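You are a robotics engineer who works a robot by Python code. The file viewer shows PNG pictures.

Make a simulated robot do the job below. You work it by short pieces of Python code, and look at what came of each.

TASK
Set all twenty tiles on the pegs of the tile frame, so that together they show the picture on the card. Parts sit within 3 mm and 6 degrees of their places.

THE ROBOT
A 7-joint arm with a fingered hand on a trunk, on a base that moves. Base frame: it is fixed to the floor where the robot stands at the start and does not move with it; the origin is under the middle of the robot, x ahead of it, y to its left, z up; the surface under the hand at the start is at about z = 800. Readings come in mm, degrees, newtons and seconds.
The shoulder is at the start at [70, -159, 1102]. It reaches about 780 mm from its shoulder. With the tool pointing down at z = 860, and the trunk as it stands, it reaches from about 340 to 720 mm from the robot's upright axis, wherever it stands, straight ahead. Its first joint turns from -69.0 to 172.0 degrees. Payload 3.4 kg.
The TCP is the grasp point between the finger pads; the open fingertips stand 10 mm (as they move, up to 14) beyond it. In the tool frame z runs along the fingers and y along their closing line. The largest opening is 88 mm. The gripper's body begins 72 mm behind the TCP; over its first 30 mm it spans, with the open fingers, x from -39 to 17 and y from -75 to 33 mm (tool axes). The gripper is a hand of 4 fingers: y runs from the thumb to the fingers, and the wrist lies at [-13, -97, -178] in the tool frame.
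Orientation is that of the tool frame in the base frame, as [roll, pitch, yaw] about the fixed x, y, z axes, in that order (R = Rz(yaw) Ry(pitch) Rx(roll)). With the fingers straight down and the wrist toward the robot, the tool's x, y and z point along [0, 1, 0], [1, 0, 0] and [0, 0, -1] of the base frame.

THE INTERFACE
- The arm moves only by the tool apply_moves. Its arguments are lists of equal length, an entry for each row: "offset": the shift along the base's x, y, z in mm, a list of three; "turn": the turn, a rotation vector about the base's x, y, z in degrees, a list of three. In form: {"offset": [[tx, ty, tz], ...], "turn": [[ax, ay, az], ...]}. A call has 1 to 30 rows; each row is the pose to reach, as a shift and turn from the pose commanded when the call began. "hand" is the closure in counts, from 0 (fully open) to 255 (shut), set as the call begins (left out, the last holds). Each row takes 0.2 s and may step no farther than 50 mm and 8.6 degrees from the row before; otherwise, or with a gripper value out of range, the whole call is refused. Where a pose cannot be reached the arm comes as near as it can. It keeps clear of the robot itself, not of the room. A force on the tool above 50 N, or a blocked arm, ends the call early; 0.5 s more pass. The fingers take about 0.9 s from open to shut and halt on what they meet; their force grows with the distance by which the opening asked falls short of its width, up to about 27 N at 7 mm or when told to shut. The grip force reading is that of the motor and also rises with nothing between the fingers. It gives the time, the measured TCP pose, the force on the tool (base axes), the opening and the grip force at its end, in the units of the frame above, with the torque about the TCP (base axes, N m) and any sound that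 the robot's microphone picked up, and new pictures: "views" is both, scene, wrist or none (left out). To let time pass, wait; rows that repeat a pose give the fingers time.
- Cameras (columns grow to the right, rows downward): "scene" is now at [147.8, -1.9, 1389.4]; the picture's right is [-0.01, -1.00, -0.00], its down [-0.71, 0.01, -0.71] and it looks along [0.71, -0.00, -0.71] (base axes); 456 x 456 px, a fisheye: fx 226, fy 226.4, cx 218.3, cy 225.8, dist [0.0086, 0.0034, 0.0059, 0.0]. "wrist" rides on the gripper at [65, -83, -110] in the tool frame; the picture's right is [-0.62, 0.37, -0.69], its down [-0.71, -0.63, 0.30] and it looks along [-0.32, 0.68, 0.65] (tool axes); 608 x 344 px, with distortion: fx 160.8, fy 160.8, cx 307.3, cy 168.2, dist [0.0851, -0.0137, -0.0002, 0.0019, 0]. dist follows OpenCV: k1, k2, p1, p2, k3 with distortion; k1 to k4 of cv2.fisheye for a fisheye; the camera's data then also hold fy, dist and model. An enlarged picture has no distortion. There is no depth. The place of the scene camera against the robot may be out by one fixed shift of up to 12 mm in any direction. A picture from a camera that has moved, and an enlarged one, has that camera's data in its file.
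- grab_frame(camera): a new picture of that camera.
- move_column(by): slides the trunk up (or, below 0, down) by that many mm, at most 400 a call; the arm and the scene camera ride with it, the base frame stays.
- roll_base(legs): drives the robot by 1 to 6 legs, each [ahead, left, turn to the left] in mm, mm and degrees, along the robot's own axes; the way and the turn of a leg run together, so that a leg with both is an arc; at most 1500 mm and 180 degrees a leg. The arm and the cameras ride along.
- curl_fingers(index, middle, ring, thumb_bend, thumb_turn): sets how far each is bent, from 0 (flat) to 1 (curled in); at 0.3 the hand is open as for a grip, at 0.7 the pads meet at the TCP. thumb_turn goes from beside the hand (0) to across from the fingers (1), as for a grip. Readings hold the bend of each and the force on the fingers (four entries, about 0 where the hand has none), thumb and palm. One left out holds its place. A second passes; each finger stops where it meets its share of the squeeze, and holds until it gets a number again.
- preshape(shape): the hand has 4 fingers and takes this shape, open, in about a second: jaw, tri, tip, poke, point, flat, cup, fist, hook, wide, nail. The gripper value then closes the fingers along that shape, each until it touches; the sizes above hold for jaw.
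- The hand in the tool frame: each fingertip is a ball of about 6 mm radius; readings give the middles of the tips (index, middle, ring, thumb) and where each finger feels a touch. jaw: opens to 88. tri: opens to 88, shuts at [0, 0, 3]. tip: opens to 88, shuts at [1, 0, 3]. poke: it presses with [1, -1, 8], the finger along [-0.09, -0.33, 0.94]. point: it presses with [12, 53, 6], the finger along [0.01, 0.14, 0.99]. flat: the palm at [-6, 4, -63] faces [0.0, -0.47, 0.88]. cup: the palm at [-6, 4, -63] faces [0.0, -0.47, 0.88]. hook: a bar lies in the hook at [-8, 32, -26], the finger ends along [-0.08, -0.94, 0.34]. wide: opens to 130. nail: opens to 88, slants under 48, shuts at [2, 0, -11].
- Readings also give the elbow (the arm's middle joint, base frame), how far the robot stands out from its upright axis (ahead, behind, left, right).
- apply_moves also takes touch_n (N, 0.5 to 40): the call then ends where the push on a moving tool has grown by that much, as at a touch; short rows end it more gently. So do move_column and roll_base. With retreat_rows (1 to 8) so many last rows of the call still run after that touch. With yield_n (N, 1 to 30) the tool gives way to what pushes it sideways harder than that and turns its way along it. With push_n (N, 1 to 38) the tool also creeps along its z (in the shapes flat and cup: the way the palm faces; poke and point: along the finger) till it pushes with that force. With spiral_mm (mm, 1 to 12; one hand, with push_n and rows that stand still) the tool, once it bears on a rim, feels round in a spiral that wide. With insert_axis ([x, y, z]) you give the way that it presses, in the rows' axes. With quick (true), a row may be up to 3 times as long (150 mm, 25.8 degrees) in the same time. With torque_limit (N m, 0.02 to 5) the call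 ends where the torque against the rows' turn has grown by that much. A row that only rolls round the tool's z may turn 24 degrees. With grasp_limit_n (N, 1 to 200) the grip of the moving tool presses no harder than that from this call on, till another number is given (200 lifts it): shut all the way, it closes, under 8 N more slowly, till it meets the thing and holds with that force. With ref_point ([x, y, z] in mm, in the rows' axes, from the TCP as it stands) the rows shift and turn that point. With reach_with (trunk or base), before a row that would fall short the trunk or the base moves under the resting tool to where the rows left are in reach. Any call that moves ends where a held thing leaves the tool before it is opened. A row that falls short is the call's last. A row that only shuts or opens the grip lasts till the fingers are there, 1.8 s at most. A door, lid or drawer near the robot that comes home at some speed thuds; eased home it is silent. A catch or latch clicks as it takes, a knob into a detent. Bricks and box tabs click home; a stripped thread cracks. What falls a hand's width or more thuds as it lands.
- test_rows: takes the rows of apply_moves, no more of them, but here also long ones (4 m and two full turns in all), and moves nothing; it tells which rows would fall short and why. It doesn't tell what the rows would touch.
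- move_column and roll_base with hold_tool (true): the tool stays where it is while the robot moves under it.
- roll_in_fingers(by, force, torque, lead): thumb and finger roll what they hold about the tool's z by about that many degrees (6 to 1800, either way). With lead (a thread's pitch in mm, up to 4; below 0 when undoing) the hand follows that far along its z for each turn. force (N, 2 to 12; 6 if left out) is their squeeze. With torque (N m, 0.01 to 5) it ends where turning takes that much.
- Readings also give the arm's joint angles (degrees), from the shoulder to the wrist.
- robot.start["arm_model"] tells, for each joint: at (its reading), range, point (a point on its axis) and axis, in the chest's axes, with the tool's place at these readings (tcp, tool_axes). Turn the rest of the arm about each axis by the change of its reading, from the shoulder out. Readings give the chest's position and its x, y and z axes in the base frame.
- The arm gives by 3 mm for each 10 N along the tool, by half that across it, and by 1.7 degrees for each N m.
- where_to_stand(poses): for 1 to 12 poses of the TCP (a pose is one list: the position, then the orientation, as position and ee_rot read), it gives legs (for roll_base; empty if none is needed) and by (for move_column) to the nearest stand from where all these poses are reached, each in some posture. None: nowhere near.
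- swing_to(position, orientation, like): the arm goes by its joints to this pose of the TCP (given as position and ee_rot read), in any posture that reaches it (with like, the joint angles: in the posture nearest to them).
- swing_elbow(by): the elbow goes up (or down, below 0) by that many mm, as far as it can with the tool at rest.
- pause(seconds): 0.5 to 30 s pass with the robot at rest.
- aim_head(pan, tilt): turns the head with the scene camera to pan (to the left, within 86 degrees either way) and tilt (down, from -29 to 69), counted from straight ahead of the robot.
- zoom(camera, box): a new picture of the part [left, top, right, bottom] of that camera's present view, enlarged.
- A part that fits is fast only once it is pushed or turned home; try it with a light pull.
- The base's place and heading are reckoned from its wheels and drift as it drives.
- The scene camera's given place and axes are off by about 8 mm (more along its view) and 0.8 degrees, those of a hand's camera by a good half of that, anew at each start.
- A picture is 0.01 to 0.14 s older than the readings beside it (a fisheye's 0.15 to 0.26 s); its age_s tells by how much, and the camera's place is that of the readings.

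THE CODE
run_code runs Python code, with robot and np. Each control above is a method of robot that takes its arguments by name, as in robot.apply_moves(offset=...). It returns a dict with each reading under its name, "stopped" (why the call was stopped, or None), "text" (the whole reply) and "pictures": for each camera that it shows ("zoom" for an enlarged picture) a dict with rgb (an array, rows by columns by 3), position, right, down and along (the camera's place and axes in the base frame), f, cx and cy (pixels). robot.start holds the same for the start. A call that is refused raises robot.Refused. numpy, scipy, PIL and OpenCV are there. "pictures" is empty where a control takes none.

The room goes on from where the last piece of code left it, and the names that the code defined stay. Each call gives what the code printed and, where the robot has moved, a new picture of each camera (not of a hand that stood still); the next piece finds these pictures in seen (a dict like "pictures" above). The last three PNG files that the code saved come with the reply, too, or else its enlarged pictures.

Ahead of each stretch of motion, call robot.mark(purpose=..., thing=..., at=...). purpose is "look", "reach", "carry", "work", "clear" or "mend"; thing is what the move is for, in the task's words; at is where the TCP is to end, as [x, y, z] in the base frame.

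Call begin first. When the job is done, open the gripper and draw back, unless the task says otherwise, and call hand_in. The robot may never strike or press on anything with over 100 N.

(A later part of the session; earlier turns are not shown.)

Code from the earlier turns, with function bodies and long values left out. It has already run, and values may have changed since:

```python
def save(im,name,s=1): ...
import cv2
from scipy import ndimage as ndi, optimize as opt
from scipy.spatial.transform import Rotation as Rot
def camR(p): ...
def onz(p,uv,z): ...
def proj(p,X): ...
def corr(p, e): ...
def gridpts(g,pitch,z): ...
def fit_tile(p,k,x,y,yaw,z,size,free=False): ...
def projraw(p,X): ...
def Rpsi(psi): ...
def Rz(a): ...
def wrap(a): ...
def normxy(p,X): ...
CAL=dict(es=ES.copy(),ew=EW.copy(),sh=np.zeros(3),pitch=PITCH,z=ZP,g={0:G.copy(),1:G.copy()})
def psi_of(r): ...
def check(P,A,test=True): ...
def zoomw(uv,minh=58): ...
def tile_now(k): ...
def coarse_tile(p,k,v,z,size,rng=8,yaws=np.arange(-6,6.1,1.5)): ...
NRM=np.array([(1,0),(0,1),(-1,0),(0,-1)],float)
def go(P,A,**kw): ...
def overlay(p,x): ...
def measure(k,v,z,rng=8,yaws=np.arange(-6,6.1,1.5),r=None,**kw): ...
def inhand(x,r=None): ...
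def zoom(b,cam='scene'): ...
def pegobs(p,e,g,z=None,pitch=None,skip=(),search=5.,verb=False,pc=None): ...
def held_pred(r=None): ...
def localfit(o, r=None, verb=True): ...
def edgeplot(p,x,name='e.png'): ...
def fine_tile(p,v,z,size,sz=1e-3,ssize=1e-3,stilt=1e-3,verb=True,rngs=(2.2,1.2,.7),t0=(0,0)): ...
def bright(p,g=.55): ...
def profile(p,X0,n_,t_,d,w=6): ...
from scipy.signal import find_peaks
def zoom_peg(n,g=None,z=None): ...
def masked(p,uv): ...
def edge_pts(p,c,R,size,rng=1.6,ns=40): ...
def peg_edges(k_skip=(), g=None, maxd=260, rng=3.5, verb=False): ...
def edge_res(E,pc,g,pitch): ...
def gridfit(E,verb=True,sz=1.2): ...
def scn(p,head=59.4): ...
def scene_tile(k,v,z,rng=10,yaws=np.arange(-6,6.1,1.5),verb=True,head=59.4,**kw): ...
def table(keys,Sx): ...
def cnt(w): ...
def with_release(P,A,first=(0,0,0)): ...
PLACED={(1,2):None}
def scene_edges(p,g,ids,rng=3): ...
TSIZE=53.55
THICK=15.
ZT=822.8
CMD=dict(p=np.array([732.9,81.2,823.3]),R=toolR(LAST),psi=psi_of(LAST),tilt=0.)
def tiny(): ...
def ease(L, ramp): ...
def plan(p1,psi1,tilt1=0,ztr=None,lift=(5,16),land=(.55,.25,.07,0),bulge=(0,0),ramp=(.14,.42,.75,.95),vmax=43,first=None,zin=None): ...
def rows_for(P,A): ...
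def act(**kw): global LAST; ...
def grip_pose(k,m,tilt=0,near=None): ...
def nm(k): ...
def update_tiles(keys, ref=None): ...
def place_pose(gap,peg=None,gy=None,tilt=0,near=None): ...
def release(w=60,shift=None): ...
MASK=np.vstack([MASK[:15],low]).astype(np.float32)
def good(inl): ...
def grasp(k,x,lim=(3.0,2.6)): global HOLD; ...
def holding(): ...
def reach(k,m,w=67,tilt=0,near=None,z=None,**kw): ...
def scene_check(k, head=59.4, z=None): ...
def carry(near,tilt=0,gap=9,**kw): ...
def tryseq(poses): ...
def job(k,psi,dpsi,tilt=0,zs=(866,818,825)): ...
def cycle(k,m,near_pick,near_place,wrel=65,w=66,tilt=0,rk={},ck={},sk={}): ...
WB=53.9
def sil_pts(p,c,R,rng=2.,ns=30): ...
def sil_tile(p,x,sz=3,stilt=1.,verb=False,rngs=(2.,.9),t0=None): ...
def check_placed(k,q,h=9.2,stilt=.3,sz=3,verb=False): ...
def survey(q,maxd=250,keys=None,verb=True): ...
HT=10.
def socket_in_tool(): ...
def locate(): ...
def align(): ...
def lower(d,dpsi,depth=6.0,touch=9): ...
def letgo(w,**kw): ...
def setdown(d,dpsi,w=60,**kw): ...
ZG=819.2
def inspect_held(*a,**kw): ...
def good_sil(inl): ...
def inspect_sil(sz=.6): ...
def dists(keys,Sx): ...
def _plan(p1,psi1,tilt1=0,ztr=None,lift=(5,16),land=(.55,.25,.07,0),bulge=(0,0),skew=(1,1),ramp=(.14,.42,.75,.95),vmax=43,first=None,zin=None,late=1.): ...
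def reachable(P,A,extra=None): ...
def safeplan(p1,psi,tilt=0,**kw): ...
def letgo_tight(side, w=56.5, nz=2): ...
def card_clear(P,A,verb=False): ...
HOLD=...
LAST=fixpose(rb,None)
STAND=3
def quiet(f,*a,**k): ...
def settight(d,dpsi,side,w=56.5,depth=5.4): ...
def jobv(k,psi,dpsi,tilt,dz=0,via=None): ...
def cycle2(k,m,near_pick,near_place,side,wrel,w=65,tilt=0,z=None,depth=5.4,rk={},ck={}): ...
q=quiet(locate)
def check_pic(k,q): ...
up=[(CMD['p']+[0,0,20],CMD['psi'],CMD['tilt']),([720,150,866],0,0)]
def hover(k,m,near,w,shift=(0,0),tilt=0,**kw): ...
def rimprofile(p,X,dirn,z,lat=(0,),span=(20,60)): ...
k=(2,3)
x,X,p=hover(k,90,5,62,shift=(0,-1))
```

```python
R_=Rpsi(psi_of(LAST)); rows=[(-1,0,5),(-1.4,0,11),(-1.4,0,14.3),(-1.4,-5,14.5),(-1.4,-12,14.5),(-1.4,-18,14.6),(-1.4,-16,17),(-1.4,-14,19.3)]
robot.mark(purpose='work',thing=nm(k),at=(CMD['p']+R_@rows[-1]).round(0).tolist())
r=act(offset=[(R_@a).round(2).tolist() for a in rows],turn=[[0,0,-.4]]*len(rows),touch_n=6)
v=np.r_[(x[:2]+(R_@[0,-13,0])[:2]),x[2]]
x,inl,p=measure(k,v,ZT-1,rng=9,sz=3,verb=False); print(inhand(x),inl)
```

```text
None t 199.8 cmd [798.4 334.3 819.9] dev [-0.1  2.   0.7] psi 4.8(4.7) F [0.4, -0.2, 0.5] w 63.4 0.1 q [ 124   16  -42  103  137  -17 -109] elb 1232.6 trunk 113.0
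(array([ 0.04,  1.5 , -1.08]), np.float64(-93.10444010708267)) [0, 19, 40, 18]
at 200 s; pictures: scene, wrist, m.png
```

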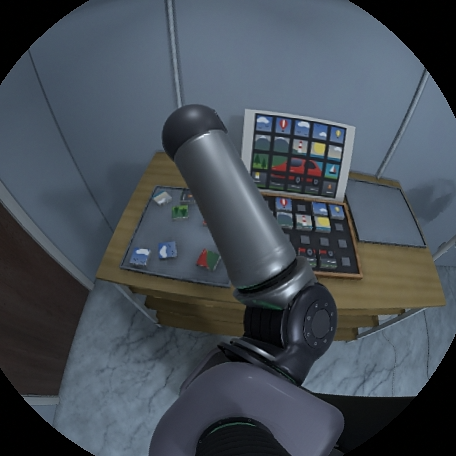

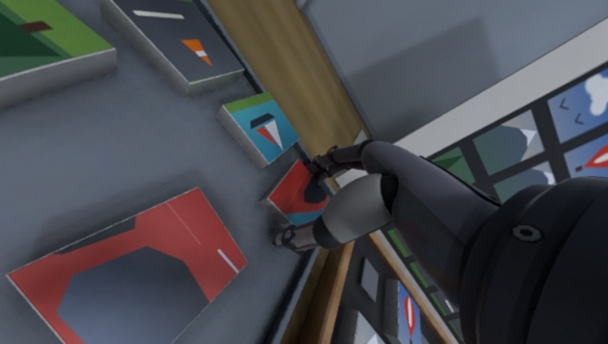

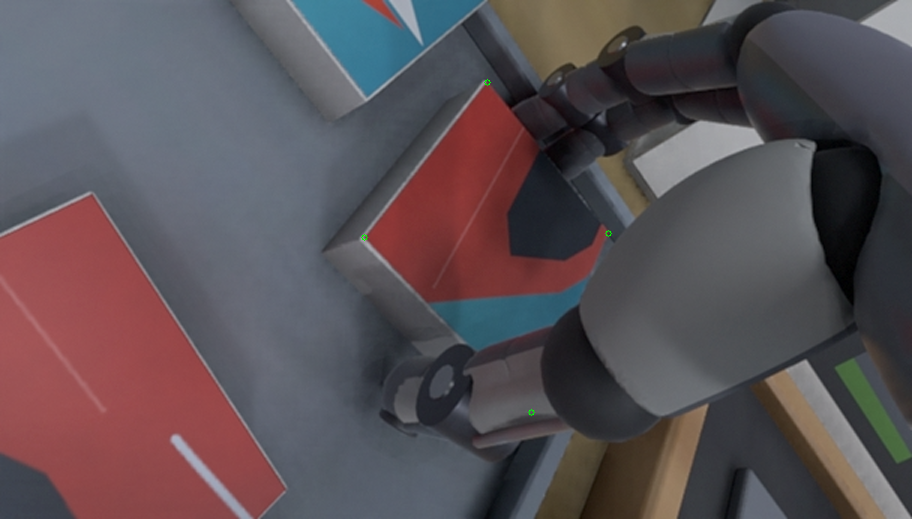

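```python
def check_both(k,q):
    d,p,x=check_placed(k,q,h=10,stilt=1)
    if abs(d[2]-10)>.8 or np.hypot(*d[:2])>1.5 or np.abs(x[5:]).max()>.8: d=check_pic(k,q)
    return d,p,x
def letgo_tight(side,w=56.5,nz=1):
    k=HOLD['k']; robot.mark(purpose='clear',thing=nm(k),at=(CMD['p']+[0,0,20]).round(0).tolist())
    tp=np.array(LAST['fingertips']); ty=tp[:2,1].mean()/2+tp[3,1]/2; s=float(np.clip(ty-side*1.1,-2,2)); v=Rpsi(CMD['psi'])@[0,s,0]
    rows=[[0,0,0]]*nz+[(v+[0,0,z]).round(2).tolist() for z in (3,11,20)]
    r=act(offset=rows,turn=[[0,0,0]]*len(rows),hand=cnt(w)); PLACED[k]=None
    q=locate(); PLACED[k],p,x=check_both(k,q); survey(q,keys=[kk for kk in PLACED if kk!=k and abs(kk[0]-k[0])+abs(kk[1]-k[1])==1])
    save(cv2.resize(overlay(p,x),None,fx=.5,fy=.5,interpolation=cv2.INTER_AREA),'m.png'); return abs(PLACED[k][2]-10)<1 and np.hypot(*PLACED[k][:2])<1.8
grasp(k,x); r=carry(88)
if r:
    d,dpsi,q=align(); print(settight(d,dpsi,0,63,6.))
    up=[(CMD['p']+[0,0,20],CMD['psi'],CMD['tilt'])]
    for kk,a,b in [((2,4),87,90),((2,4),-92,90)]: print(kk,a,a+b,end=' '); tryseq(up+jobv(kk,a,b,0))
```

```text
None t 201.0 cmd [798.4 334.3 819.9] dev [-0.   2.1  0.7] psi 4.8(4.7) F [1.3, 0.3, 0.5] w 48.9 9.0 q [ 124   16  -42  103  137  -17 -109] elb 1232.6 trunk 113.0
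[[6.9, 32.3, 2.7], [-7.2, 30.6, 3.0], [-20.9, -5.8, -51.1], [0.1, -31.5, 1.5]] [3.9, 4.2, 0.1, 0.0, 7.9, 0.1]
in hand [-0.01  0.57 -1.16] yaw -93.0 tilt [ 1.83 -0.09] [0, 25, 40, 16]
rows 19 wrist dist 359..474 card 46 every row is in reach
None t 205.6 cmd [661.    7.5 839.3] dev [1.3 0.7 1.7] psi 90.9(90.9) F [-0.2, 0.2, 0.0] w 48.8 9.1 q [ 151   63  -97   81   59  -85 -166] elb 1192.7 trunk 113.0
grid here - model [-0.49  0.17  0.04 -0.37] sd [0.08 0.08 0.03 0.08] edges 12 bad 0 med 0.42
in hand [ 0.82 -1.01 -2.65] yaw -92.6 tilt [0.26 1.9 ] [0, 19, 30, 14] tips y -0.12
to go [-1.35  1.23 -9.14] turn -0.50 true-cmd [1.25 0.24 1.41]
None t 206.8 cmd [659.7   8.8 824.2] dev [-0.4  1.9  2. ] psi 90.4(90.4) F [-0.2, -1.0, 0.4] w 49.2 8.8 q [ 152   64  -96   81   59  -83 -166] elb 1190.1 trunk 113.0
grid here - model [-1.1   0.44 -0.02 -0.7 ] sd [0.07 0.07 0.02 0.08] edges 11 bad 0 med 0.3
in hand [ 0.97 -1.03 -2.76] yaw -92.5 tilt [ 0.42 -0.07] [0, 19, 30, 14] tips y -0.12
to go [-0.07 -0.4   5.4 ] turn -0.13 true-cmd [0.86 0.7  1.91]
SUNK 5.4 finger forces [3.3, 4.1, 0.1, 0.0, 8.3, 0.1]
None t 208.9 cmd [659.7   8.7 844.2] dev [-0.   1.8  2.9] psi 90.3(90.4) F [0.6, 0.1, -0.1] w 63.6 0.0 q [ 152   62  -98   82   59  -86 -166] elb 1199.4 trunk 113.0
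grid here - model [-0.21  0.16 -0.14 -0.24] sd [0.08 0.08 0.03 0.1 ] edges 11 bad 0 med 0.67
(2, 3) offset, height over peg [0.18 0.26 9.59] yaw 0.0 tilt [0.32 0.17] [13, 21, 30, 21]
   (3, 3) [-0.33 -0.64  9.96  0.05] [30, 30, 30, 30]
True
(2, 4) 87 177 [469, 511, 519, 511, 512, 518] 7 would fall short: row 6, 7 (row 6: joint 1, 7 at its end (1 is at the shoulder); short by 135.0 mm and 24.0 degrees; another posture of the arm reaches the last pose; with reach_with the robot looks for a place from which the rows are in reach)
(2, 4) -92 -2 [469, 562, 569, 562, 378, 387] 11 every row is in reach
at 209 s; pictures: scene, wrist, m.png
```

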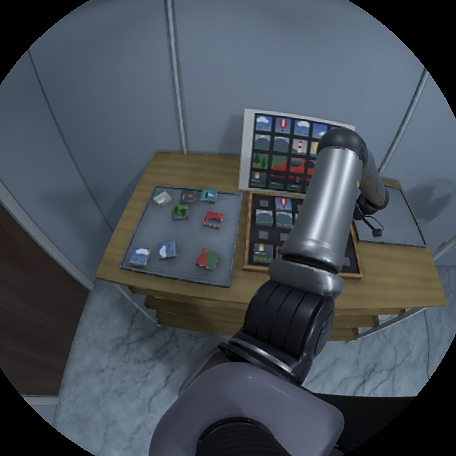

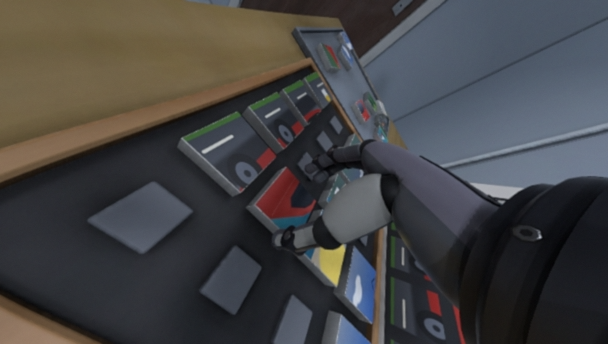

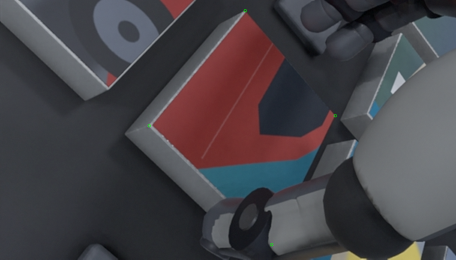

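```python
def cycle2(k,m,near_pick,near_place,side,wrel,w=65,tilt=0,z=None,depth=5.4,rk={},ck={},stop=False):
    ds,e=scene_check(k,59.1,CAL['z']+4)
    if e<5 and np.hypot(ds[0]+.2,ds[1]-2.0)>3: print('TILE HAS MOVED'); return False
    if e>=6 and not rk.get('force'): print('cannot see the tile'); return False
    rk={a:b for a,b in rk.items() if a!='force'}; rk.setdefault('lift',())
    x=reach(k,m,w=w,near=near_pick,tilt=tilt,z=z,**rk)
    if x is None: return False
    grasp(k,x); r=carry(near_place,tilt=tilt,**ck)
    if not r: return False
    global d,dpsi,q
    d,dpsi,q=align()
    if stop: return None
    return settight(d,dpsi,side,wrel,depth)
BB=np.array([.3,-.1,1.4])
print(cycle2((2,2),-90,78,-92,1,56.5,z=ZG+.8,stop=True))
if holding():
    d2,dp2,q=lower(d,dpsi,depth=5.3); pth=corr(zoom([285,135,365,195],'wrist'),CAL['ew']); save(bright(pth,.6),'t.png',1.2)
```

```text
scene (2, 2) [-0.15  1.75  0.11] err 2.3
(2, 2) [712.89 376.37 820.  ] 78.16194186243922
rows 17 wrist dist 376..467 card 148 every row is in reach
None t 212.6 cmd [712.9 376.4 820. ] dev [1.3 0.8 0.3] psi 78.5(78.2) F [0.3, 0.5, -0.7] w 65.2 0.0 q [ 133   29  -41  104   87  -46 -141] elb 1248.1 trunk 113.0
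tile in tool (array([-0.43, -0.11, -0.81]), np.float64(89.61121924955523)) [40, 15, 0, 32]
None t 213.8 cmd [712.9 376.4 820. ] dev [1.2 0.9 0.4] psi 78.5(78.2) F [-0.3, -0.5, -0.2] w 49.3 8.9 q [ 133   29  -41  104   87  -46 -141] elb 1248.1 trunk 113.0
[[8.2, 30.0, 3.5], [-6.7, 31.0, 3.0], [-20.5, -5.8, -51.5], [0.3, -31.8, 3.0]] [5.0, 4.1, 0.0, 0.0, 8.9, 0.0]
in hand [-0.49  0.11 -0.82] yaw 90.1 tilt [0.47 0.77] [40, 15, 0, 38]
bulge (20, (1, 1), 1) margin 0 tests 1
rows 29 wrist dist 285..394 card 130 every row is in reach
None t 220.2 cmd [661.5  76.2 839.7] dev [1.2 2.8 2.3] psi -92.1(-92.3) F [-0.4, 1.0, -0.6] w 48.9 9.2 q [138  28 -60 120 140  21 -52] elb 1269.1 trunk 113.0
grid here - model [ 0.96  2.53 -0.02 -0.19] sd [0.07 0.09 0.03 0.08] edges 10 bad 0 med 0.11
in hand [ 0.01 -1.71 -2.49] yaw 90.5 tilt [-0.89 -1.54] [30, 13, 0, 22] tips y -1.38
to go [ 0.44 -0.81 -9.46] turn -0.61 true-cmd [-0.25 -0.82  1.55]
None
None t 221.4 cmd [662.   75.4 824.9] dev [0.1 3.2 3.1] psi -92.6(-92.9) F [-0.1, 1.3, 1.4] w 48.9 9.4 q [137  30 -59 118 137  20 -48] elb 1259.7 trunk 113.0
grid here - model [ 0.81  2.54 -0.09 -0.88] sd [0.07 0.09 0.03 0.11] edges 7 bad 0 med 0.22
in hand [ 0.15 -1.79 -2.77] yaw 90.4 tilt [-0.72 -2.25] [29, 13, 0, 24] tips y -0.97
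to go [ 0.19 -0.31  3.81] turn -0.08 true-cmd [-0.75 -0.62  2.75]
SUNK 3.8 finger forces [4.0, 7.8, 0.0, 0.0, 8.3, 0.1]
at 221 s; pictures: scene, wrist, m.png, t.png
```

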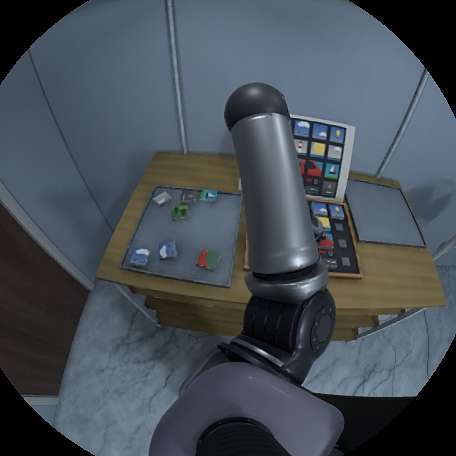

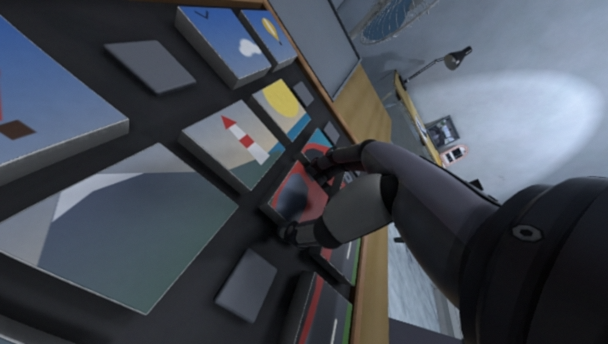

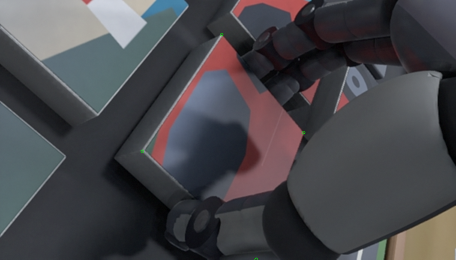

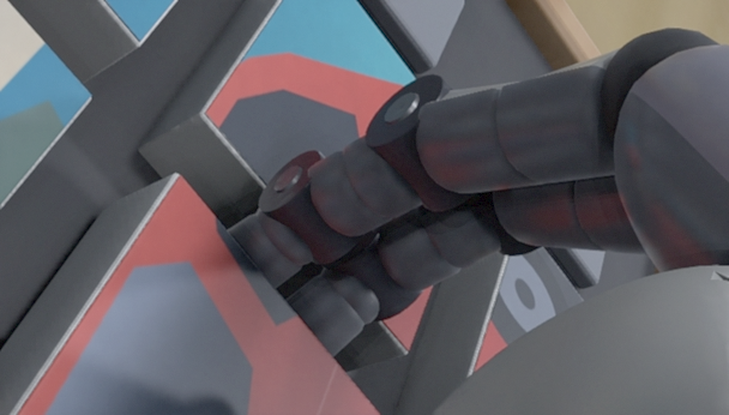

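```python
k=HOLD['k']; robot.mark(purpose='clear',thing=nm(k),at=(CMD['p']+[0,0,20]).round(0).tolist())
v=Rpsi(CMD['psi'])@[0,-1.8,0]+[0,0,.3]
r=act(offset=[v.round(2).tolist()]*2,turn=[[0,0,0]]*2,hand=cnt(54)); print(r['finger forces'],r['fingertips'],r.get('touch'))
PLACED[k]=None; q=locate(); PLACED[k],p,x=check_both(k,q); tiny()
```

```text
None t 222.4 cmd [662.   77.2 825.2] dev [0.9 1.7 2.3] psi -92.6(-92.9) F [-1.1, 0.7, 3.0] w 54.1 0.1 q [137  30 -58 118 137  21 -48] elb 1259.7 trunk 113.0
[0.2, 5.6, 0.0, 0.1, 0.0, 0.0] [[7.5, 32.9, 3.1], [-7.9, 31.0, 3.0], [-20.8, -3.9, -54.8], [0.4, -33.7, 2.8]] [None, [-7.4, 37.4, 1.2], None, None]
grid here - model [ 0.84  2.49 -0.   -0.94] sd [0.07 0.09 0.03 0.1 ] edges 7 bad 0 med 0.18
(2, 2) offset, height over peg [-0.05  1.35 11.77] yaw 0.1 tilt [-0.11 -0.2 ] [22, 12, 0, 29]
(2, 2) by picture [ 0.19  1.84 12.39] yaw -0.4 tilt [-0.63  0.44] [38, 14, 0, 35]
at 222 s; pictures: scene, wrist, m.png, ok.png
```

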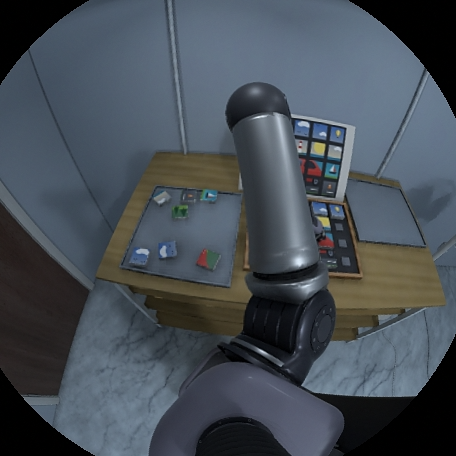

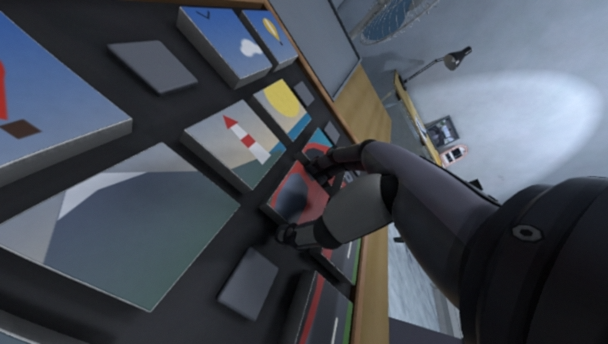

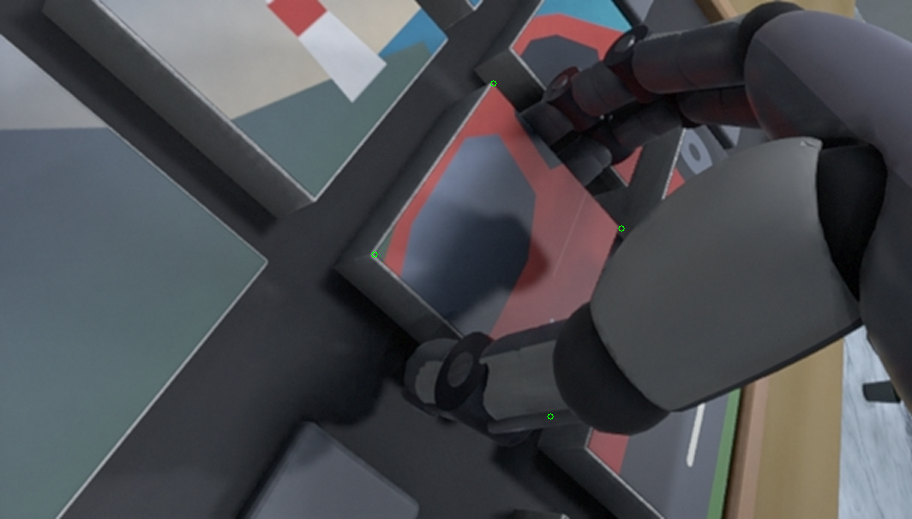

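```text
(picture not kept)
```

```python
r=act(offset=[[0,0,z] for z in (1,2.5,5,10,20)],turn=[[0,0,0]]*5); print(r['finger forces'])
q=locate(); PLACED[k],p,x=check_both(k,q); check_both((2,3),q)
pth=corr(zoom([235,120,375,250],'wrist'),CAL['ew']); save(bright(pth,.6),'m.png',1.2)
```

```text
None t 224.0 cmd [662.   77.2 845.2] dev [0.4 0.9 1.4] psi -92.5(-92.9) F [-0.7, -0.2, 0.6] w 55.5 0.0 q [141  29 -61 120 137  23 -50] elb 1276.8 trunk 113.0
[0.1, 0.0, 0.1, 0.1, 0.1, 0.1]
grid here - model [ 1.15  3.06 -0.02 -0.23] sd [0.07 0.09 0.03 0.1 ] edges 8 bad 0 med 0.13
(2, 2) offset, height over peg [-1.18  0.28  8.96] yaw 0.8 tilt [-1.3  -1.27] [19, 21, 14, 30]
(2, 2) by picture [-0.33  0.35 10.04] yaw 0.1 tilt [-0.24 -0.29] [30, 19, 19, 37]
(2, 3) offset, height over peg [ 0.04  1.08 10.89] yaw 0.1 tilt [ 0.16 -0.2 ] [15, 29, 0, 20]
(2, 3) by picture [-1.28 -6.58  4.56] yaw 0.6 tilt [-2.27 -0.49] [35, 24, 5, 30]
at 224 s; pictures: scene, wrist, m.png
```

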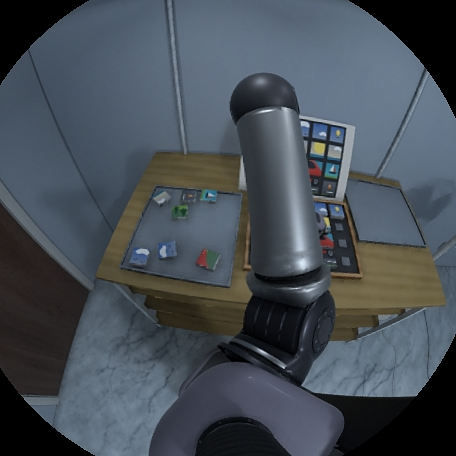

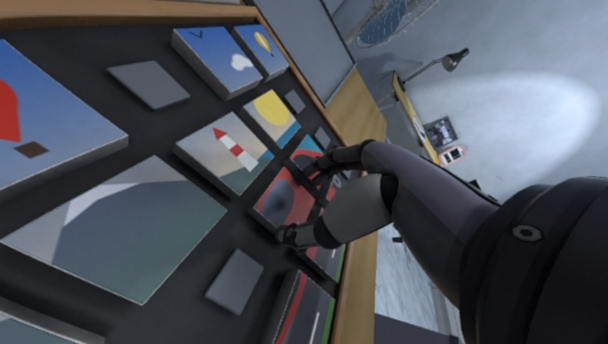

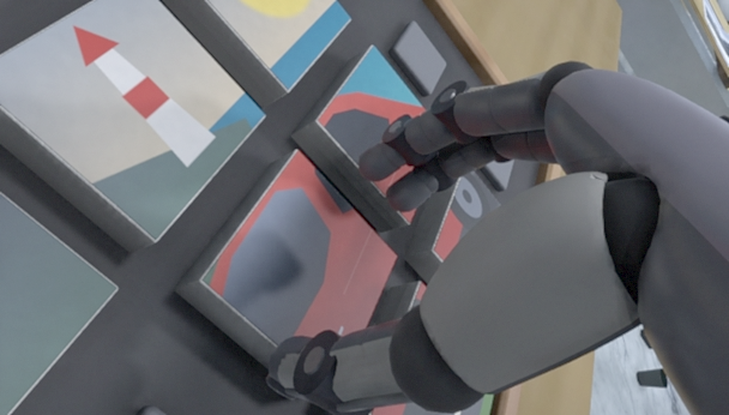

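```python
def grasp(k,x,lim=(3.0,2.6),zt=None):
    global HOLD
    zt=ZTGT if zt is None else zt
    a=Rpsi(psi_of(LAST)).T@(x[[0,1,3]]-LAST['position']); yw=wrap(x[2]-psi_of(LAST)); yw0=wrap(yw-90*round(yw/90))
    okz=(zt[0]<a[2]<zt[2])
    if abs(a[0]+.3)>4 or abs(a[1])>lim[0] or not okz or abs(yw0)>4:
        d=Rpsi(psi_of(LAST))@[a[0]+.3,a[1],a[2]-zt[1]]; print('correcting',d,yw0)
        act(offset=[d.round(2).tolist()],turn=[[0,0,round(float(yw0),2)]],hand=cnt(60))
        x,inl,p=measure(k,x[:3],x[3],rng=4,yaws=[-1,0,1],sz=3,verb=False)
    r=act(offset=[[0,0,0]],turn=[[0,0,0]],hand=cnt(40),grasp_limit_n=9); print(r['fingertips'],r['finger forces'])
    assert holding(),'NO TILE IN THE PINCH'
    HOLD=dict(k=k); return inspect_held((x[:3],x[3]),rng=5)
NORMAL=(-4,-1.,.9); SHALLOW=(-.6,.6,1.7); ZTGT=SHALLOW
print(cycle2((2,1),-90,-198,-92,1,55.5,tilt=-8,z=ZG+2.1,stop=True))
if holding(): d2,dp2,q=lower(d,dpsi,depth=4.8)
```

```text
scene (2, 1) [0.23 1.76 0.05] err 3.4
(2, 1) [565.26 373.13 821.3 ] -198.03892265391323
rows 21 wrist dist 337..376 card 183 every row is in reach
None t 228.6 cmd [565.3 373.1 821.3] dev [-1.2  1.1  1.1] psi 162.5(-198.0) F [-0.6, 0.4, 0.5] w 66.0 0.0 q [161  59 -24 115 162  46  47] elb 1220.3 trunk 113.0
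tile in tool (array([-1.47,  0.06,  1.9 ]), np.float64(89.7120028707863)) [40, 14, 17, 27]
None t 230.0 cmd [565.3 373.1 821.3] dev [-1.2  1.   1.2] psi 162.5(-198.0) F [-0.2, 0.2, 0.1] w 49.1 9.1 q [161  59 -24 115 162  46  47] elb 1220.3 trunk 113.0
[[7.5, 28.8, 5.1], [-8.3, 28.7, 3.0], [-21.1, -5.9, -53.0], [-0.8, -32.8, 2.9]] [5.0, 3.7, 0.0, 0.1, 8.8, 0.0]
in hand [-1.69 -1.04  1.83] yaw 90.2 tilt [ 0.09 -0.37] [40, 13, 16, 25]
rows 22 wrist dist 352..387 card 161 every row is in reach
None t 234.7 cmd [665.6 142.6 842.2] dev [1.2 2.1 1.5] psi -92.2(-92.4) F [0.2, -0.4, -1.0] w 48.7 9.2 q [152  36 -47 114 126  48 -41] elb 1281.2 trunk 113.0
grid here - model [ 1.57  2.91 -0.05 -0.6 ] sd [0.07 0.11 0.03 0.11] edges 5 bad 0 med 0.04
in hand [-0.13 -2.89  0.01] yaw 90.7 tilt [-0.04  0.07] [30, 14, 11, 18] tips y -2.15
to go [ 0.14 -0.07 -9.41] turn -0.74 true-cmd [-0.87 -1.65  1.49]
None
None t 235.9 cmd [665.8 142.5 828. ] dev [0.3 2.1 1.9] psi -92.9(-93.1) F [0.0, -2.1, 0.0] w 48.6 8.6 q [150  38 -46 112 125  48 -40] elb 1271.2 trunk 113.0
grid here - model [ 0.68  2.19 -0.12 -0.93] sd [0.07 0.1  0.03 0.09] edges 6 bad 0 med 0.25
in hand [-0.23 -2.75 -0.19] yaw 90.7 tilt [-0.21  0.57] [25, 14, 12, 20] tips y -2.15
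to go [-0.1  -0.47  4.03] turn -0.09 true-cmd [-0.5  -0.93  2.04]
SUNK 4.0 finger forces [5.3, 4.5, 0.1, 0.0, 8.1, 0.0]
at 236 s; pictures: scene, wrist, m.png
```

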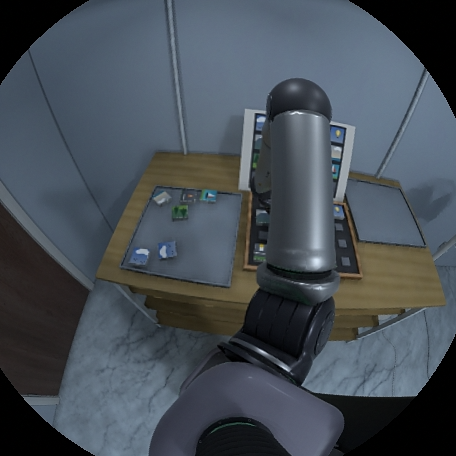

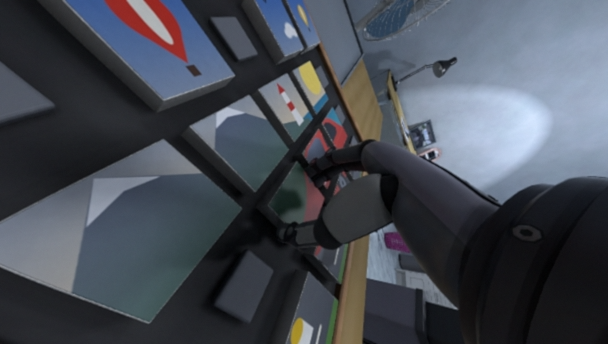

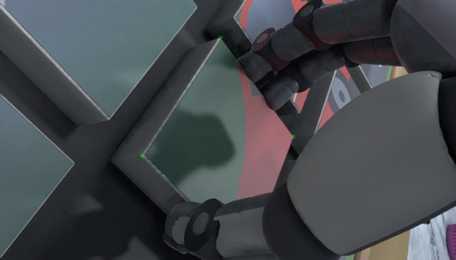

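```python
def letgo_tight(side,w=56.5,nz=1):
    k=HOLD['k']; robot.mark(purpose='clear',thing=nm(k),at=(CMD['p']+[0,0,20]).round(0).tolist())
    tp=np.array(LAST['fingertips']); ty=tp[:2,1].mean()/2+tp[3,1]/2; s=float(np.clip(ty-side*(.9 if w<57 else 1.3),-3.2,3.2)); v=Rpsi(CMD['psi'])@[0,s,0]
    if abs(s)>1 and w<57: rows=[(v*f+[0,0,z]).round(2).tolist() for f,z in ((.08,.05),(.5,.1),(.95,.2),(1,.4),(1,.8),(1,3.5),(1,11),(1,20))]
    else: rows=[[0,0,0]]*nz+[(v+[0,0,z]).round(2).tolist() for z in (3,11,20)]
    r=act(offset=rows,turn=[[0,0,0]]*len(rows),hand=cnt(w)); PLACED[k]=None; print('shift %.1f'%s)
    q=locate(); PLACED[k],p,x=check_both(k,q); survey(q,keys=[kk for kk in PLACED if kk!=k and abs(kk[0]-k[0])+abs(kk[1]-k[1])==1])
    save(cv2.resize(overlay(p,x),None,fx=.5,fy=.5,interpolation=cv2.INTER_AREA),'m.png'); return abs(PLACED[k][2]-10)<1 and np.hypot(*PLACED[k][:2])<1.8
print(letgo_tight(1,55.5))
up=[(CMD['p']+[0,0,20],CMD['psi'],CMD['tilt'])]
for kk,a,b,tl in [((2,4),-92,90,0),((2,4),-92,90,6),((2,0),-76,165,0)]: print(kk,a,a+b,end=' '); tryseq(up+jobv(kk,a,b,tl))
```

```text
None t 238.5 cmd [665.9 145.5 848. ] dev [0.7 1.7 0.2] psi -92.9(-93.1) F [-0.1, -0.3, -0.3] w 57.2 0.1 q [153  36 -47 113 126  50 -42] elb 1285.5 trunk 113.0
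shift -3.0
grid here - model [ 1.16  3.19 -0.05 -0.56] sd [0.07 0.11 0.03 0.11] edges 5 bad 0 med 0.04
(2, 1) offset, height over peg [-0.83  0.21  8.89] yaw 0.6 tilt [-1.32 -0.96] [6, 25, 16, 30]
(2, 1) by picture [ 0.25  0.5  10.18] yaw 0.0 tilt [-0.02 -0.13] [40, 20, 22, 40]
   (1, 1) [-0.33 -0.13 10.08 -0.01] [30, 30, 30, 30]
   (2, 2) [-0.45  3.34 11.93 -0.11] [10, 13, 4, 21]
True
(2, 4) -92 -2 [361, 562, 569, 562, 378, 387] 7 every row is in reach
(2, 4) -92 -2 [361, 547, 554, 547, 393, 401] 7 every row is in reach
(2, 0) -76 89 [361, 521, 529, 521, 372, 381] 9 every row is in reach
at 238 s; pictures: scene, wrist, m.png
```

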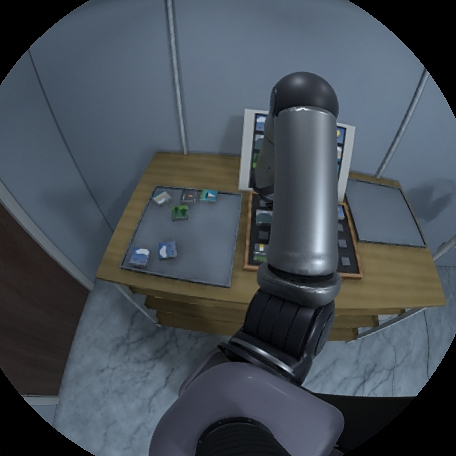

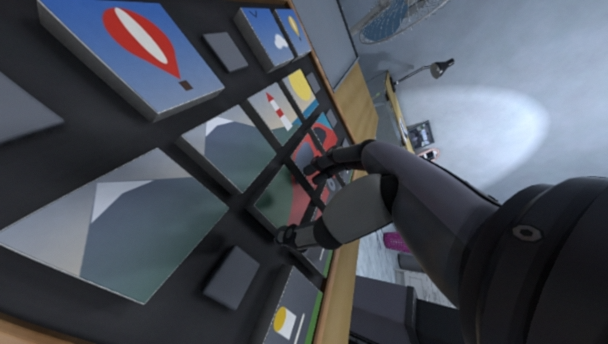

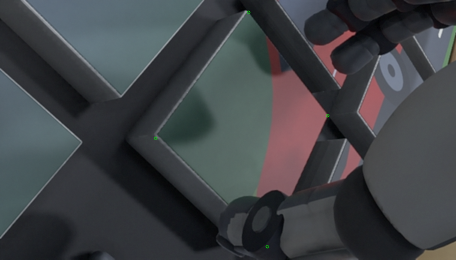

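```python
def tile_edges(g,skip=(),maxd=300):
    pc=corr(LAST['pictures']['wrist'],CAL['ew']); T=[]; Pg=gridpts(g[:3],CAL['pitch'],g[3]+10); R=Rz(g[2])
    for kk in PLACED:
        if kk in skip: continue
        n=kk[0]*5+kk[1]; X=Pg[n]; v=X-pc['position']
        if np.linalg.norm(v)>maxd: continue
        C=X+np.array([[a,b,0] for a in (-33,33) for b in (-33,33)])
        if (((C-pc['position'])@camR(pc)[2])/np.linalg.norm(C-pc['position'],axis=1)).min()<.33: continue
        c=projraw(pc,X)[0]
        if not(10<c[0]<598 and 5<c[1]<339) or cv2.pointPolygonTest(MASK,tuple(float(a) for a in normxy(pc,X)[0]),True)>0: continue
        p=corr(zoomw(projraw(pc,C)),CAL['ew']); sd,uv=edge_pts(p,X,R,53.3,2.,24)
        if not len(sd): continue
        Y=onz(p,uv,X[2]); Lc=((Y-X)@R)[:,:2]; en=(Lc*NRM[sd]).sum(1); et=Lc[:,1]*NRM[sd,0]-Lc[:,0]*NRM[sd,1]
        for s in range(4):
            I=np.nonzero(sd==s)[0]; best=None
            if len(I)<10: continue
            for sl in np.arange(-.02,.0201,.004):
                e=en[I]-sl*et[I]; M=np.abs(e[:,None]-e[None])<.15; sc=M.sum(1); j=sc.argmax()
                if best is None or sc[j]>best[0]: best=(sc[j],I[M[j]])
            if best[0]>=11: T.append((n,s,normxy(p,Y[best[1]].mean(0))[0]))
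    return T
def tedge_res(T,pc,g):
    ids=np.array([e[0] for e in T]); s=np.array([e[1] for e in T]); D=np.c_[np.array([e[2] for e in T]),np.ones(len(T))]@camR(pc)
    X=gridpts(g[:3],CAL['pitch'],g[3]+10)[ids]; N_=np.c_[NRM[s],np.zeros(len(s))]@Rz(g[2]).T; t=(D*N_).sum(1)/-D[:,2]
    Y=pc['position']+D*((g[3]+10-pc['position'][2])/D[:,2])[:,None]
    return (((Y-X)*N_).sum(1)-np.where(t>0,26.75,26.45))/np.hypot(.4,.2*t)
def locate(verb=True,tiles_only=False):
    pc=corr(LAST['pictures']['wrist'],CAL['ew']); g0=np.r_[CAL['g'][STAND],CAL['z']]; hk=[HOLD['k']] if holding() else []
    E=[] if tiles_only else peg_edges(list(PLACED)+hk,maxd=380); gs=g0+GOFF(); q=gs.copy()
    for it in range(2):
        T=tile_edges(q,hk)
        f=lambda q:np.r_[edge_res(E,pc,q,CAL['pitch'])*.7 if E else [],tedge_res(T,pc,q) if T else [],(q-gs)/[1.5,1.5,.12,1.]]
        rr=opt.least_squares(f,q,loss='soft_l1'); rr=opt.least_squares(f,rr.x,loss='cauchy',f_scale=1.2); moved=np.abs(rr.x-q)[[0,1,3]].max(); q=rr.x
        if moved<.8: break
    sd=np.sqrt(np.diag(np.linalg.inv(rr.jac.T@rr.jac)))
    if verb: print('grid here - model',q-g0,'sd',sd,'peg edges',len(E),'tile edges',len(T),'bad',int((np.abs(rr.fun[:-4])>2.5).sum()))
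    return q
BB=np.array([.2,-.4,1.5]); BC=np.array([-.25,1.1,0])
def GOFF():
    e=LAST['position']-(CMD['p']+BB+Rpsi(CMD['psi'])@BC); return np.array([e[0],e[1],0,e[2]])
print(GOFF()); locate(tiles_only=True); q=locate()
ZTGT=NORMAL
print(cycle2((2,4),0,-92,-2,0,63,w=62,tilt=6,depth=6.))
```

```text
[ 0.54  2.51  0.   -1.41]
grid here - model [ 1.04  2.91 -0.04 -0.9 ] sd [0.13 0.21 0.07 0.16] peg edges 0 tile edges 38 bad 0
grid here - model [ 1.08  3.1  -0.05 -0.75] sd [0.09 0.14 0.04 0.12] peg edges 5 tile edges 38 bad 0
scene (2, 4) [-0.01  1.72  0.04] err 4.6
(2, 4) [821.3 405.4 819.2] -92.28505324560228
rows 15 wrist dist 365..555 card 77 every row is in reach
None t 242.5 cmd [821.3 405.4 819.2] dev [0.7 2.8 1. ] psi -92.1(-92.3) F [0.3, -0.4, -1.0] w 63.1 0.1 q [102  29  -2  43 142  79 -40] elb 1128.4 trunk 113.0
tile in tool (array([-0.36,  0.69, -2.38]), np.float64(-0.4513156306925339)) [27, 31, 16, 0]
None t 243.9 cmd [821.3 405.4 819.2] dev [0.8 2.6 1.1] psi -92.2(-92.3) F [-0.2, -0.6, 0.4] w 50.2 8.9 q [102  29  -2  43 142  79 -40] elb 1128.4 trunk 113.0
[[7.1, 30.7, 4.5], [-7.4, 31.0, 3.0], [-21.0, -5.2, -52.2], [0.3, -31.1, 3.4]] [3.6, 4.2, 0.0, 0.0, 7.7, 0.1]
in hand [-0.34 -0.5  -2.3 ] yaw -0.7 tilt [-0.06 -0.18] [33, 40, 15, 0]
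rows 20 wrist dist 310..552 card 71 every row is in reach
None t 249.4 cmd [657.2 -59.2 838.1] dev [0.7 2.6 1.4] psi -1.4(-1.5) F [0.4, 1.2, -0.5] w 48.7 8.7 q [ 152   60 -106  104  -74   65   60] elb 1209.8 trunk 113.0
grid here - model [-1.7   2.88  0.04 -1.2 ] sd [0.16 0.1  0.06 0.16] peg edges 3 tile edges 28 bad 0
in hand [ 0.96 -0.96 -3.63] yaw -0.7 tilt [ 0.33 -0.1 ] [25, 30, 12, 0] tips y -0.53
to go [-1.37  0.15 -9.58] turn -0.02 true-cmd [ 2.11 -1.32  2.06]
None t 250.5 cmd [655.9 -59.  822.5] dev [1.  1.4 3.5] psi -1.4(-1.5) F [0.3, -0.8, 1.9] w 48.7 8.8 q [ 147   62 -103  103  -70   66   59] elb 1196.6 trunk 113.0
grid here - model [-1.29  2.27  0.02 -0.7 ] sd [0.15 0.1  0.05 0.12] peg edges 5 tile edges 27 bad 0
in hand [ 0.93 -0.93 -3.71] yaw -0.6 tilt [-0.   -0.38] [26, 30, 12, 0] tips y -0.53
to go [0.1  0.21 5.19] turn -0.14 true-cmd [ 1.91 -1.41  2.78]
SUNK 5.2 finger forces [3.5, 4.0, 0.0, 0.0, 7.1, 0.1]
None t 252.4 cmd [655.3 -59.  842.5] dev [1.5 0.6 0.5] psi -1.4(-1.5) F [0.0, 0.7, -0.3] w 64.5 0.1 q [ 147   60 -104  104  -72   68   61] elb 1203.0 trunk 113.0
shift -0.5
grid here - model [-1.33  1.37 -0.02 -0.55] sd [0.16 0.1  0.05 0.13] peg edges 4 tile edges 32 bad 0
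(2, 4) offset, height over peg [-0.11 -0.19  9.93] yaw 0.1 tilt [ 0.08 -0.24] [30, 30, 17, 13]
   (2, 3) [ 0.01 -0.37 10.19  0.05] [30, 30, 30, 30]
True
at 252 s; pictures: scene, wrist, m.png
```

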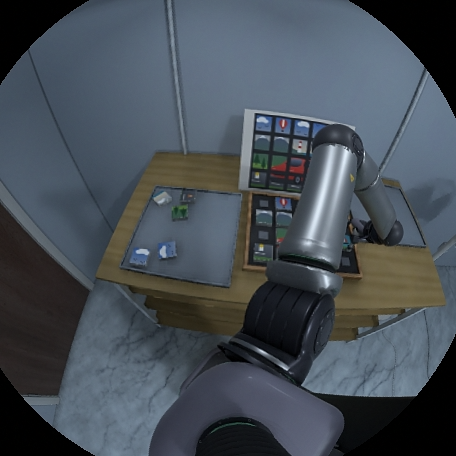

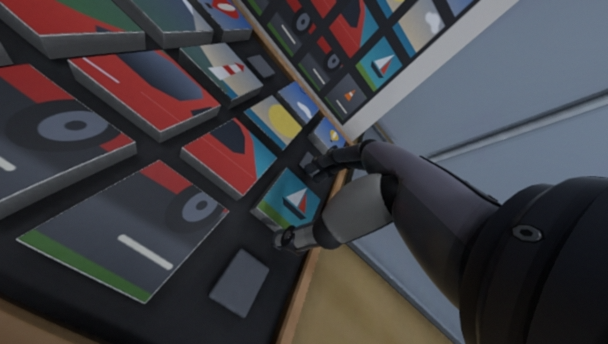

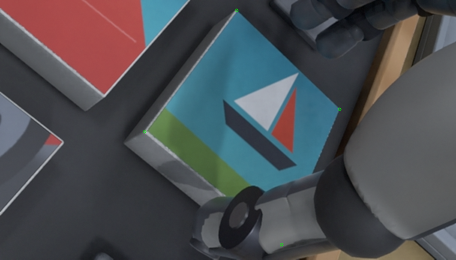

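```python
import inspect
r_=robot.grab_frame(camera='scene'); im=r_['pictures']['scene']['rgb']
save(cv2.resize(im,None,fx=2,fy=2,interpolation=cv2.INTER_CUBIC),'s.png')
for k in [(2,0),(0,0),(3,4),(1,4),(0,2)]:
    print(k,tile_now(k)); print(scene_check(k,59.1,CAL['z']+4))
```

```text
(2, 0) [ 734.37  493.34 -167.  ]
scene (2, 0) [-0.02  1.86 -0.02] err 1.4
(array([-0.02,  1.86, -0.02]), np.float64(1.4059127760898877))
(0, 0) [584.02 501.42 106.23]
scene (0, 0) [-0.06  1.93  0.05] err 1.6
(array([-0.06,  1.93,  0.05]), np.float64(1.5985368870606704))
(3, 4) [811.38 479.32 -86.95]
scene (3, 4) [-0.05  1.85  0.02] err 2.7
(array([-0.05,  1.85,  0.02]), np.float64(2.6588610857027213))
(1, 4) [ 796.9   576.2  -132.54]
scene (1, 4) [0.11 1.75 0.22] err 1.2
(array([0.11, 1.75, 0.22]), np.float64(1.2384688945623534))
(0, 2) [551.   581.99  -1.29]
scene (0, 2) [-0.02  1.93 -0.04] err 2.5
(array([-0.02,  1.93, -0.04]), np.float64(2.5248352330480617))
at 252 s; pictures: s.png
```

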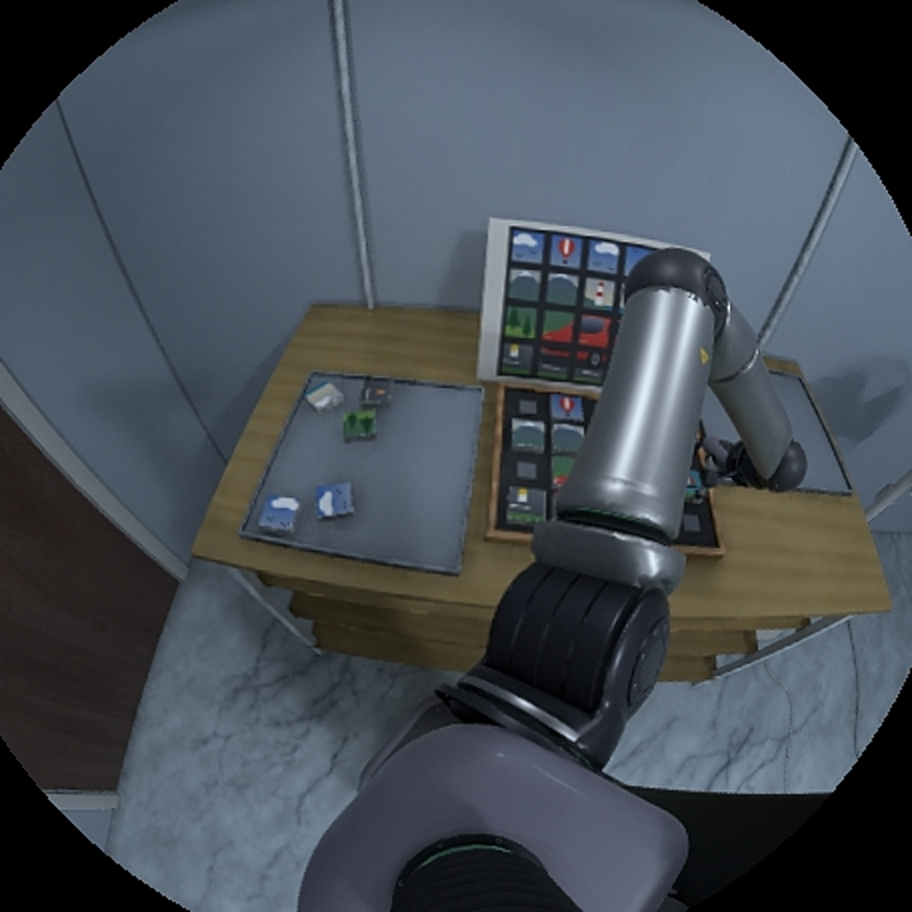

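```python
print(PLACED); print(HT)
tiny()
```

```text
{(1, 2): array([0.59, 1.04, 9.26, 0.07]), (1, 0): array([0.26, 0.37, 9.15, 0.03]), (1, 1): array([ 0.29, -0.8 ,  9.31,  0.06]), (1, 3): array([0.06, 0.94, 9.51, 0.16]), (0, 1): array([-0.77, -1.31, 10.63,  0.11]), (3, 0): array([ 0.3 ,  0.04,  9.95, -0.35]), (3, 3): array([-0.72, -0.77, 10.14,  0.06]), (0, 4): array([-0.07, -0.13,  9.96,  0.11]), (0, 3): array([-0.01,  0.3 ,  9.95,  0.15]), (3, 1): array([ 0.28,  0.22,  9.81, -0.12]), (3, 2): array([ 0.  ,  0.54,  9.92, -0.15]), (2, 3): array([0.18, 0.26, 9.59, 0.04]), (2, 2): array([-0.33,  0.35, 10.04,  0.07]), (2, 1): array([ 0.25,  0.5 , 10.18,  0.01]), (2, 4): array([-0.11, -0.19,  9.93,  0.09])}
10.0
at 252 s; pictures: ok.png
```

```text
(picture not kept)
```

```python
ZTGT=NORMAL
res=cycle2((2,0),90,-76,88,-1,56.5,w=65,z=ZG+1.2,stop=True); print(res)
```

```text
scene (2, 0) [-0.02  1.86 -0.  ] err 1.4
bulge (20, (1, 1), 1) margin 5 tests 1
(2, 0) [734.66 493.41 820.4 ] -77.00188494911225
rows 21 wrist dist 290..531 card 126 every row is in reach
None t 257.5 cmd [734.7 493.4 820.4] dev [1.5 0.7 1.6] psi -76.9(-77.0) F [1.0, 0.4, 0.0] w 66.8 0.1 q [103  -3 -36  58   6 -70 119] elb 1142.0 trunk 113.0
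tile in tool (array([ 0.36,  0.13, -0.41]), np.float64(-90.13242267954402)) [6, 20, 40, 16]
None t 258.7 cmd [734.7 493.4 820.4] dev [1.4 0.6 1.4] psi -76.9(-77.0) F [0.2, -0.6, 0.5] w 49.4 8.9 q [103  -3 -36  58   6 -70 119] elb 1142.0 trunk 113.0
[[7.2, 31.5, 3.1], [-6.7, 30.0, 2.6], [-20.6, -5.3, -50.8], [0.0, -31.3, 2.7]] [3.8, 4.8, 0.0, 0.0, 8.4, 0.1]
in hand [ 0.61  0.28 -0.67] yaw -90.3 tilt [-0.53 -1.02] [0, 27, 40, 16]
rows 29 wrist dist 293..528 card 149 every row is in reach
None t 265.3 cmd [668.5 211.3 839.7] dev [0.5 0.5 1.3] psi 88.2(88.2) F [0.2, 0.9, -0.9] w 49.2 9.2 q [ 131   34  -68  110 -101   74   18] elb 1239.6 trunk 113.0
grid here - model [ 0.13  1.29 -0.07 -1.61] sd [0.27 0.2  0.09 0.29] peg edges 2 tile edges 15 bad 1
in hand [ 1.18 -1.46 -2.28] yaw -90.8 tilt [0.57 2.31] [0, 23, 30, 14] tips y -0.50
to go [  0.61   2.45 -10.12] turn 0.36 true-cmd [ 0.16 -0.99  2.37]
None
at 265 s; pictures: scene, wrist, m.png
```

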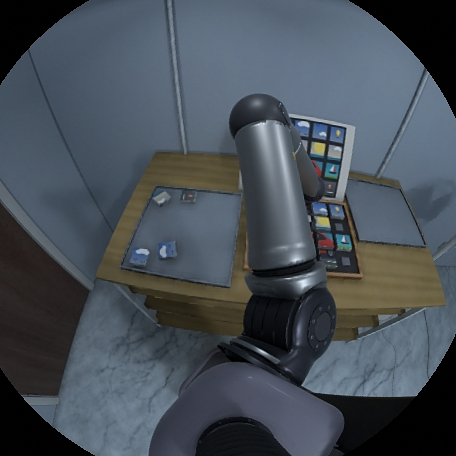

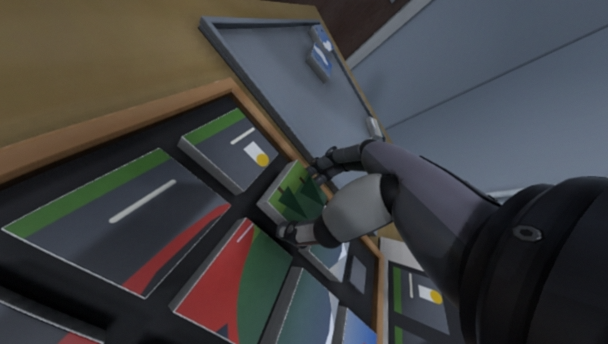

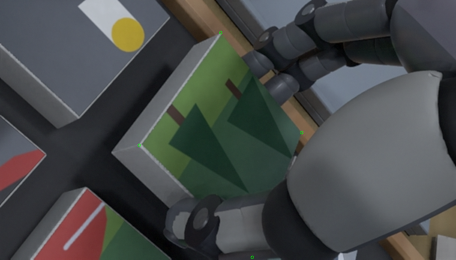

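```python
v,z=held_pred(); p=corr(zoom([250,147,350,245],'wrist'),CAL['ew']); k=HOLD['k']
print(v,z,p['rgb'].shape)
ims=[]
v2,_=coarse_tile(p,k,v,z,TSIZE,4,[-2,-1,0,1,2])
x1,inl=fine_tile(p,v2,z,TSIZE,sz=3,stilt=1.5); print('pic',inhand(x1),inl)
x2,inl=sil_tile(p,np.r_[v2,z,TSIZE,0,0],sz=3,stilt=1.5,verb=True); print('sil',inhand(x2),x2[5:],inl)
x3,inl=sil_tile(p,x1,sz=3,stilt=1.5,verb=True); print('sil from pic',inhand(x3),x3[5:],inl)
qq,e=fit_tile(p,k,*v2,z,TSIZE-.3); print(qq,e)
def drawbox(p,x,col=(255,0,255)):
    im=bright(p['rgb']).copy() if 'bright' in globals() else p['rgb'].copy()
    R=Rot.from_rotvec(np.radians([x[5],x[6],0])).as_matrix()@Rz(x[2]); c=np.array([x[0],x[1],x[3]])
    for zz,s in ((0,TSIZE/2),(-THICK,WB/2)):
        C=c+np.array([[s,s,zz],[s,-s,zz],[-s,-s,zz],[-s,s,zz]])@R.T
        for a,b in zip(C,np.roll(C,1,0)):
            for u in proj(p,a+(b-a)*np.linspace(0,1,25)[:,None]): cv2.circle(im,(int(round(u[0])),int(round(u[1]))),1,col,-1)
    return im
save(np.hstack([drawbox(p,x2),drawbox(p,x3)]),'m.png')
```

```text
[667.58 210.2   -2.6 ] 842.7744058711849 (346, 608, 3)
tile xy yaw z size tilt [668.17 210.62  -3.01 842.73  53.55  -0.44   2.04] inliers [0, 31, 40, 15] rms 0.39
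pic (array([ 0.6 , -1.02, -2.24]), np.float64(-91.21756218847453)) [0, 31, 40, 15]
  side means [None, 0.0, 0.0, 0.0]
sil (array([ 1.4 , -1.76, -2.93]), np.float64(-91.03858395692167)) [-0.2  2.1] [0, 25, 30, 14]
  side means [None, 0.0, 0.0, 0.0]
sil from pic (array([ 1.39, -1.76, -2.92]), np.float64(-91.03401580966299)) [-0.19  2.1 ] [0, 25, 30, 14]
[669.01 210.63  -3.46  53.25] 9.781751424907624
Traceback (most recent call last):
  File "code109", line 17, in <module>
    save(np.hstack([drawbox(p,x2),drawbox(p,x3)]),'m.png')
                    ~~~~~~~^^^^^^
  File "code109", line 10, in drawbox
    im=bright(p['rgb']).copy() if 'bright' in globals() else p['rgb'].copy()
       ~~~~~~^^^^^^^^^^
  File "code39", line 2, in bright
    def bright(p,g=.55): return (255*(p['rgb']/255.)**g).astype(np.uint8)
                                      ~^^^^^^^
IndexError: only integers, slices (`:`), ellipsis (`...`), numpy.newaxis (`None`) and integer or boolean arrays are valid indices
at 265 s; pictures: 1273_zoom.png
```

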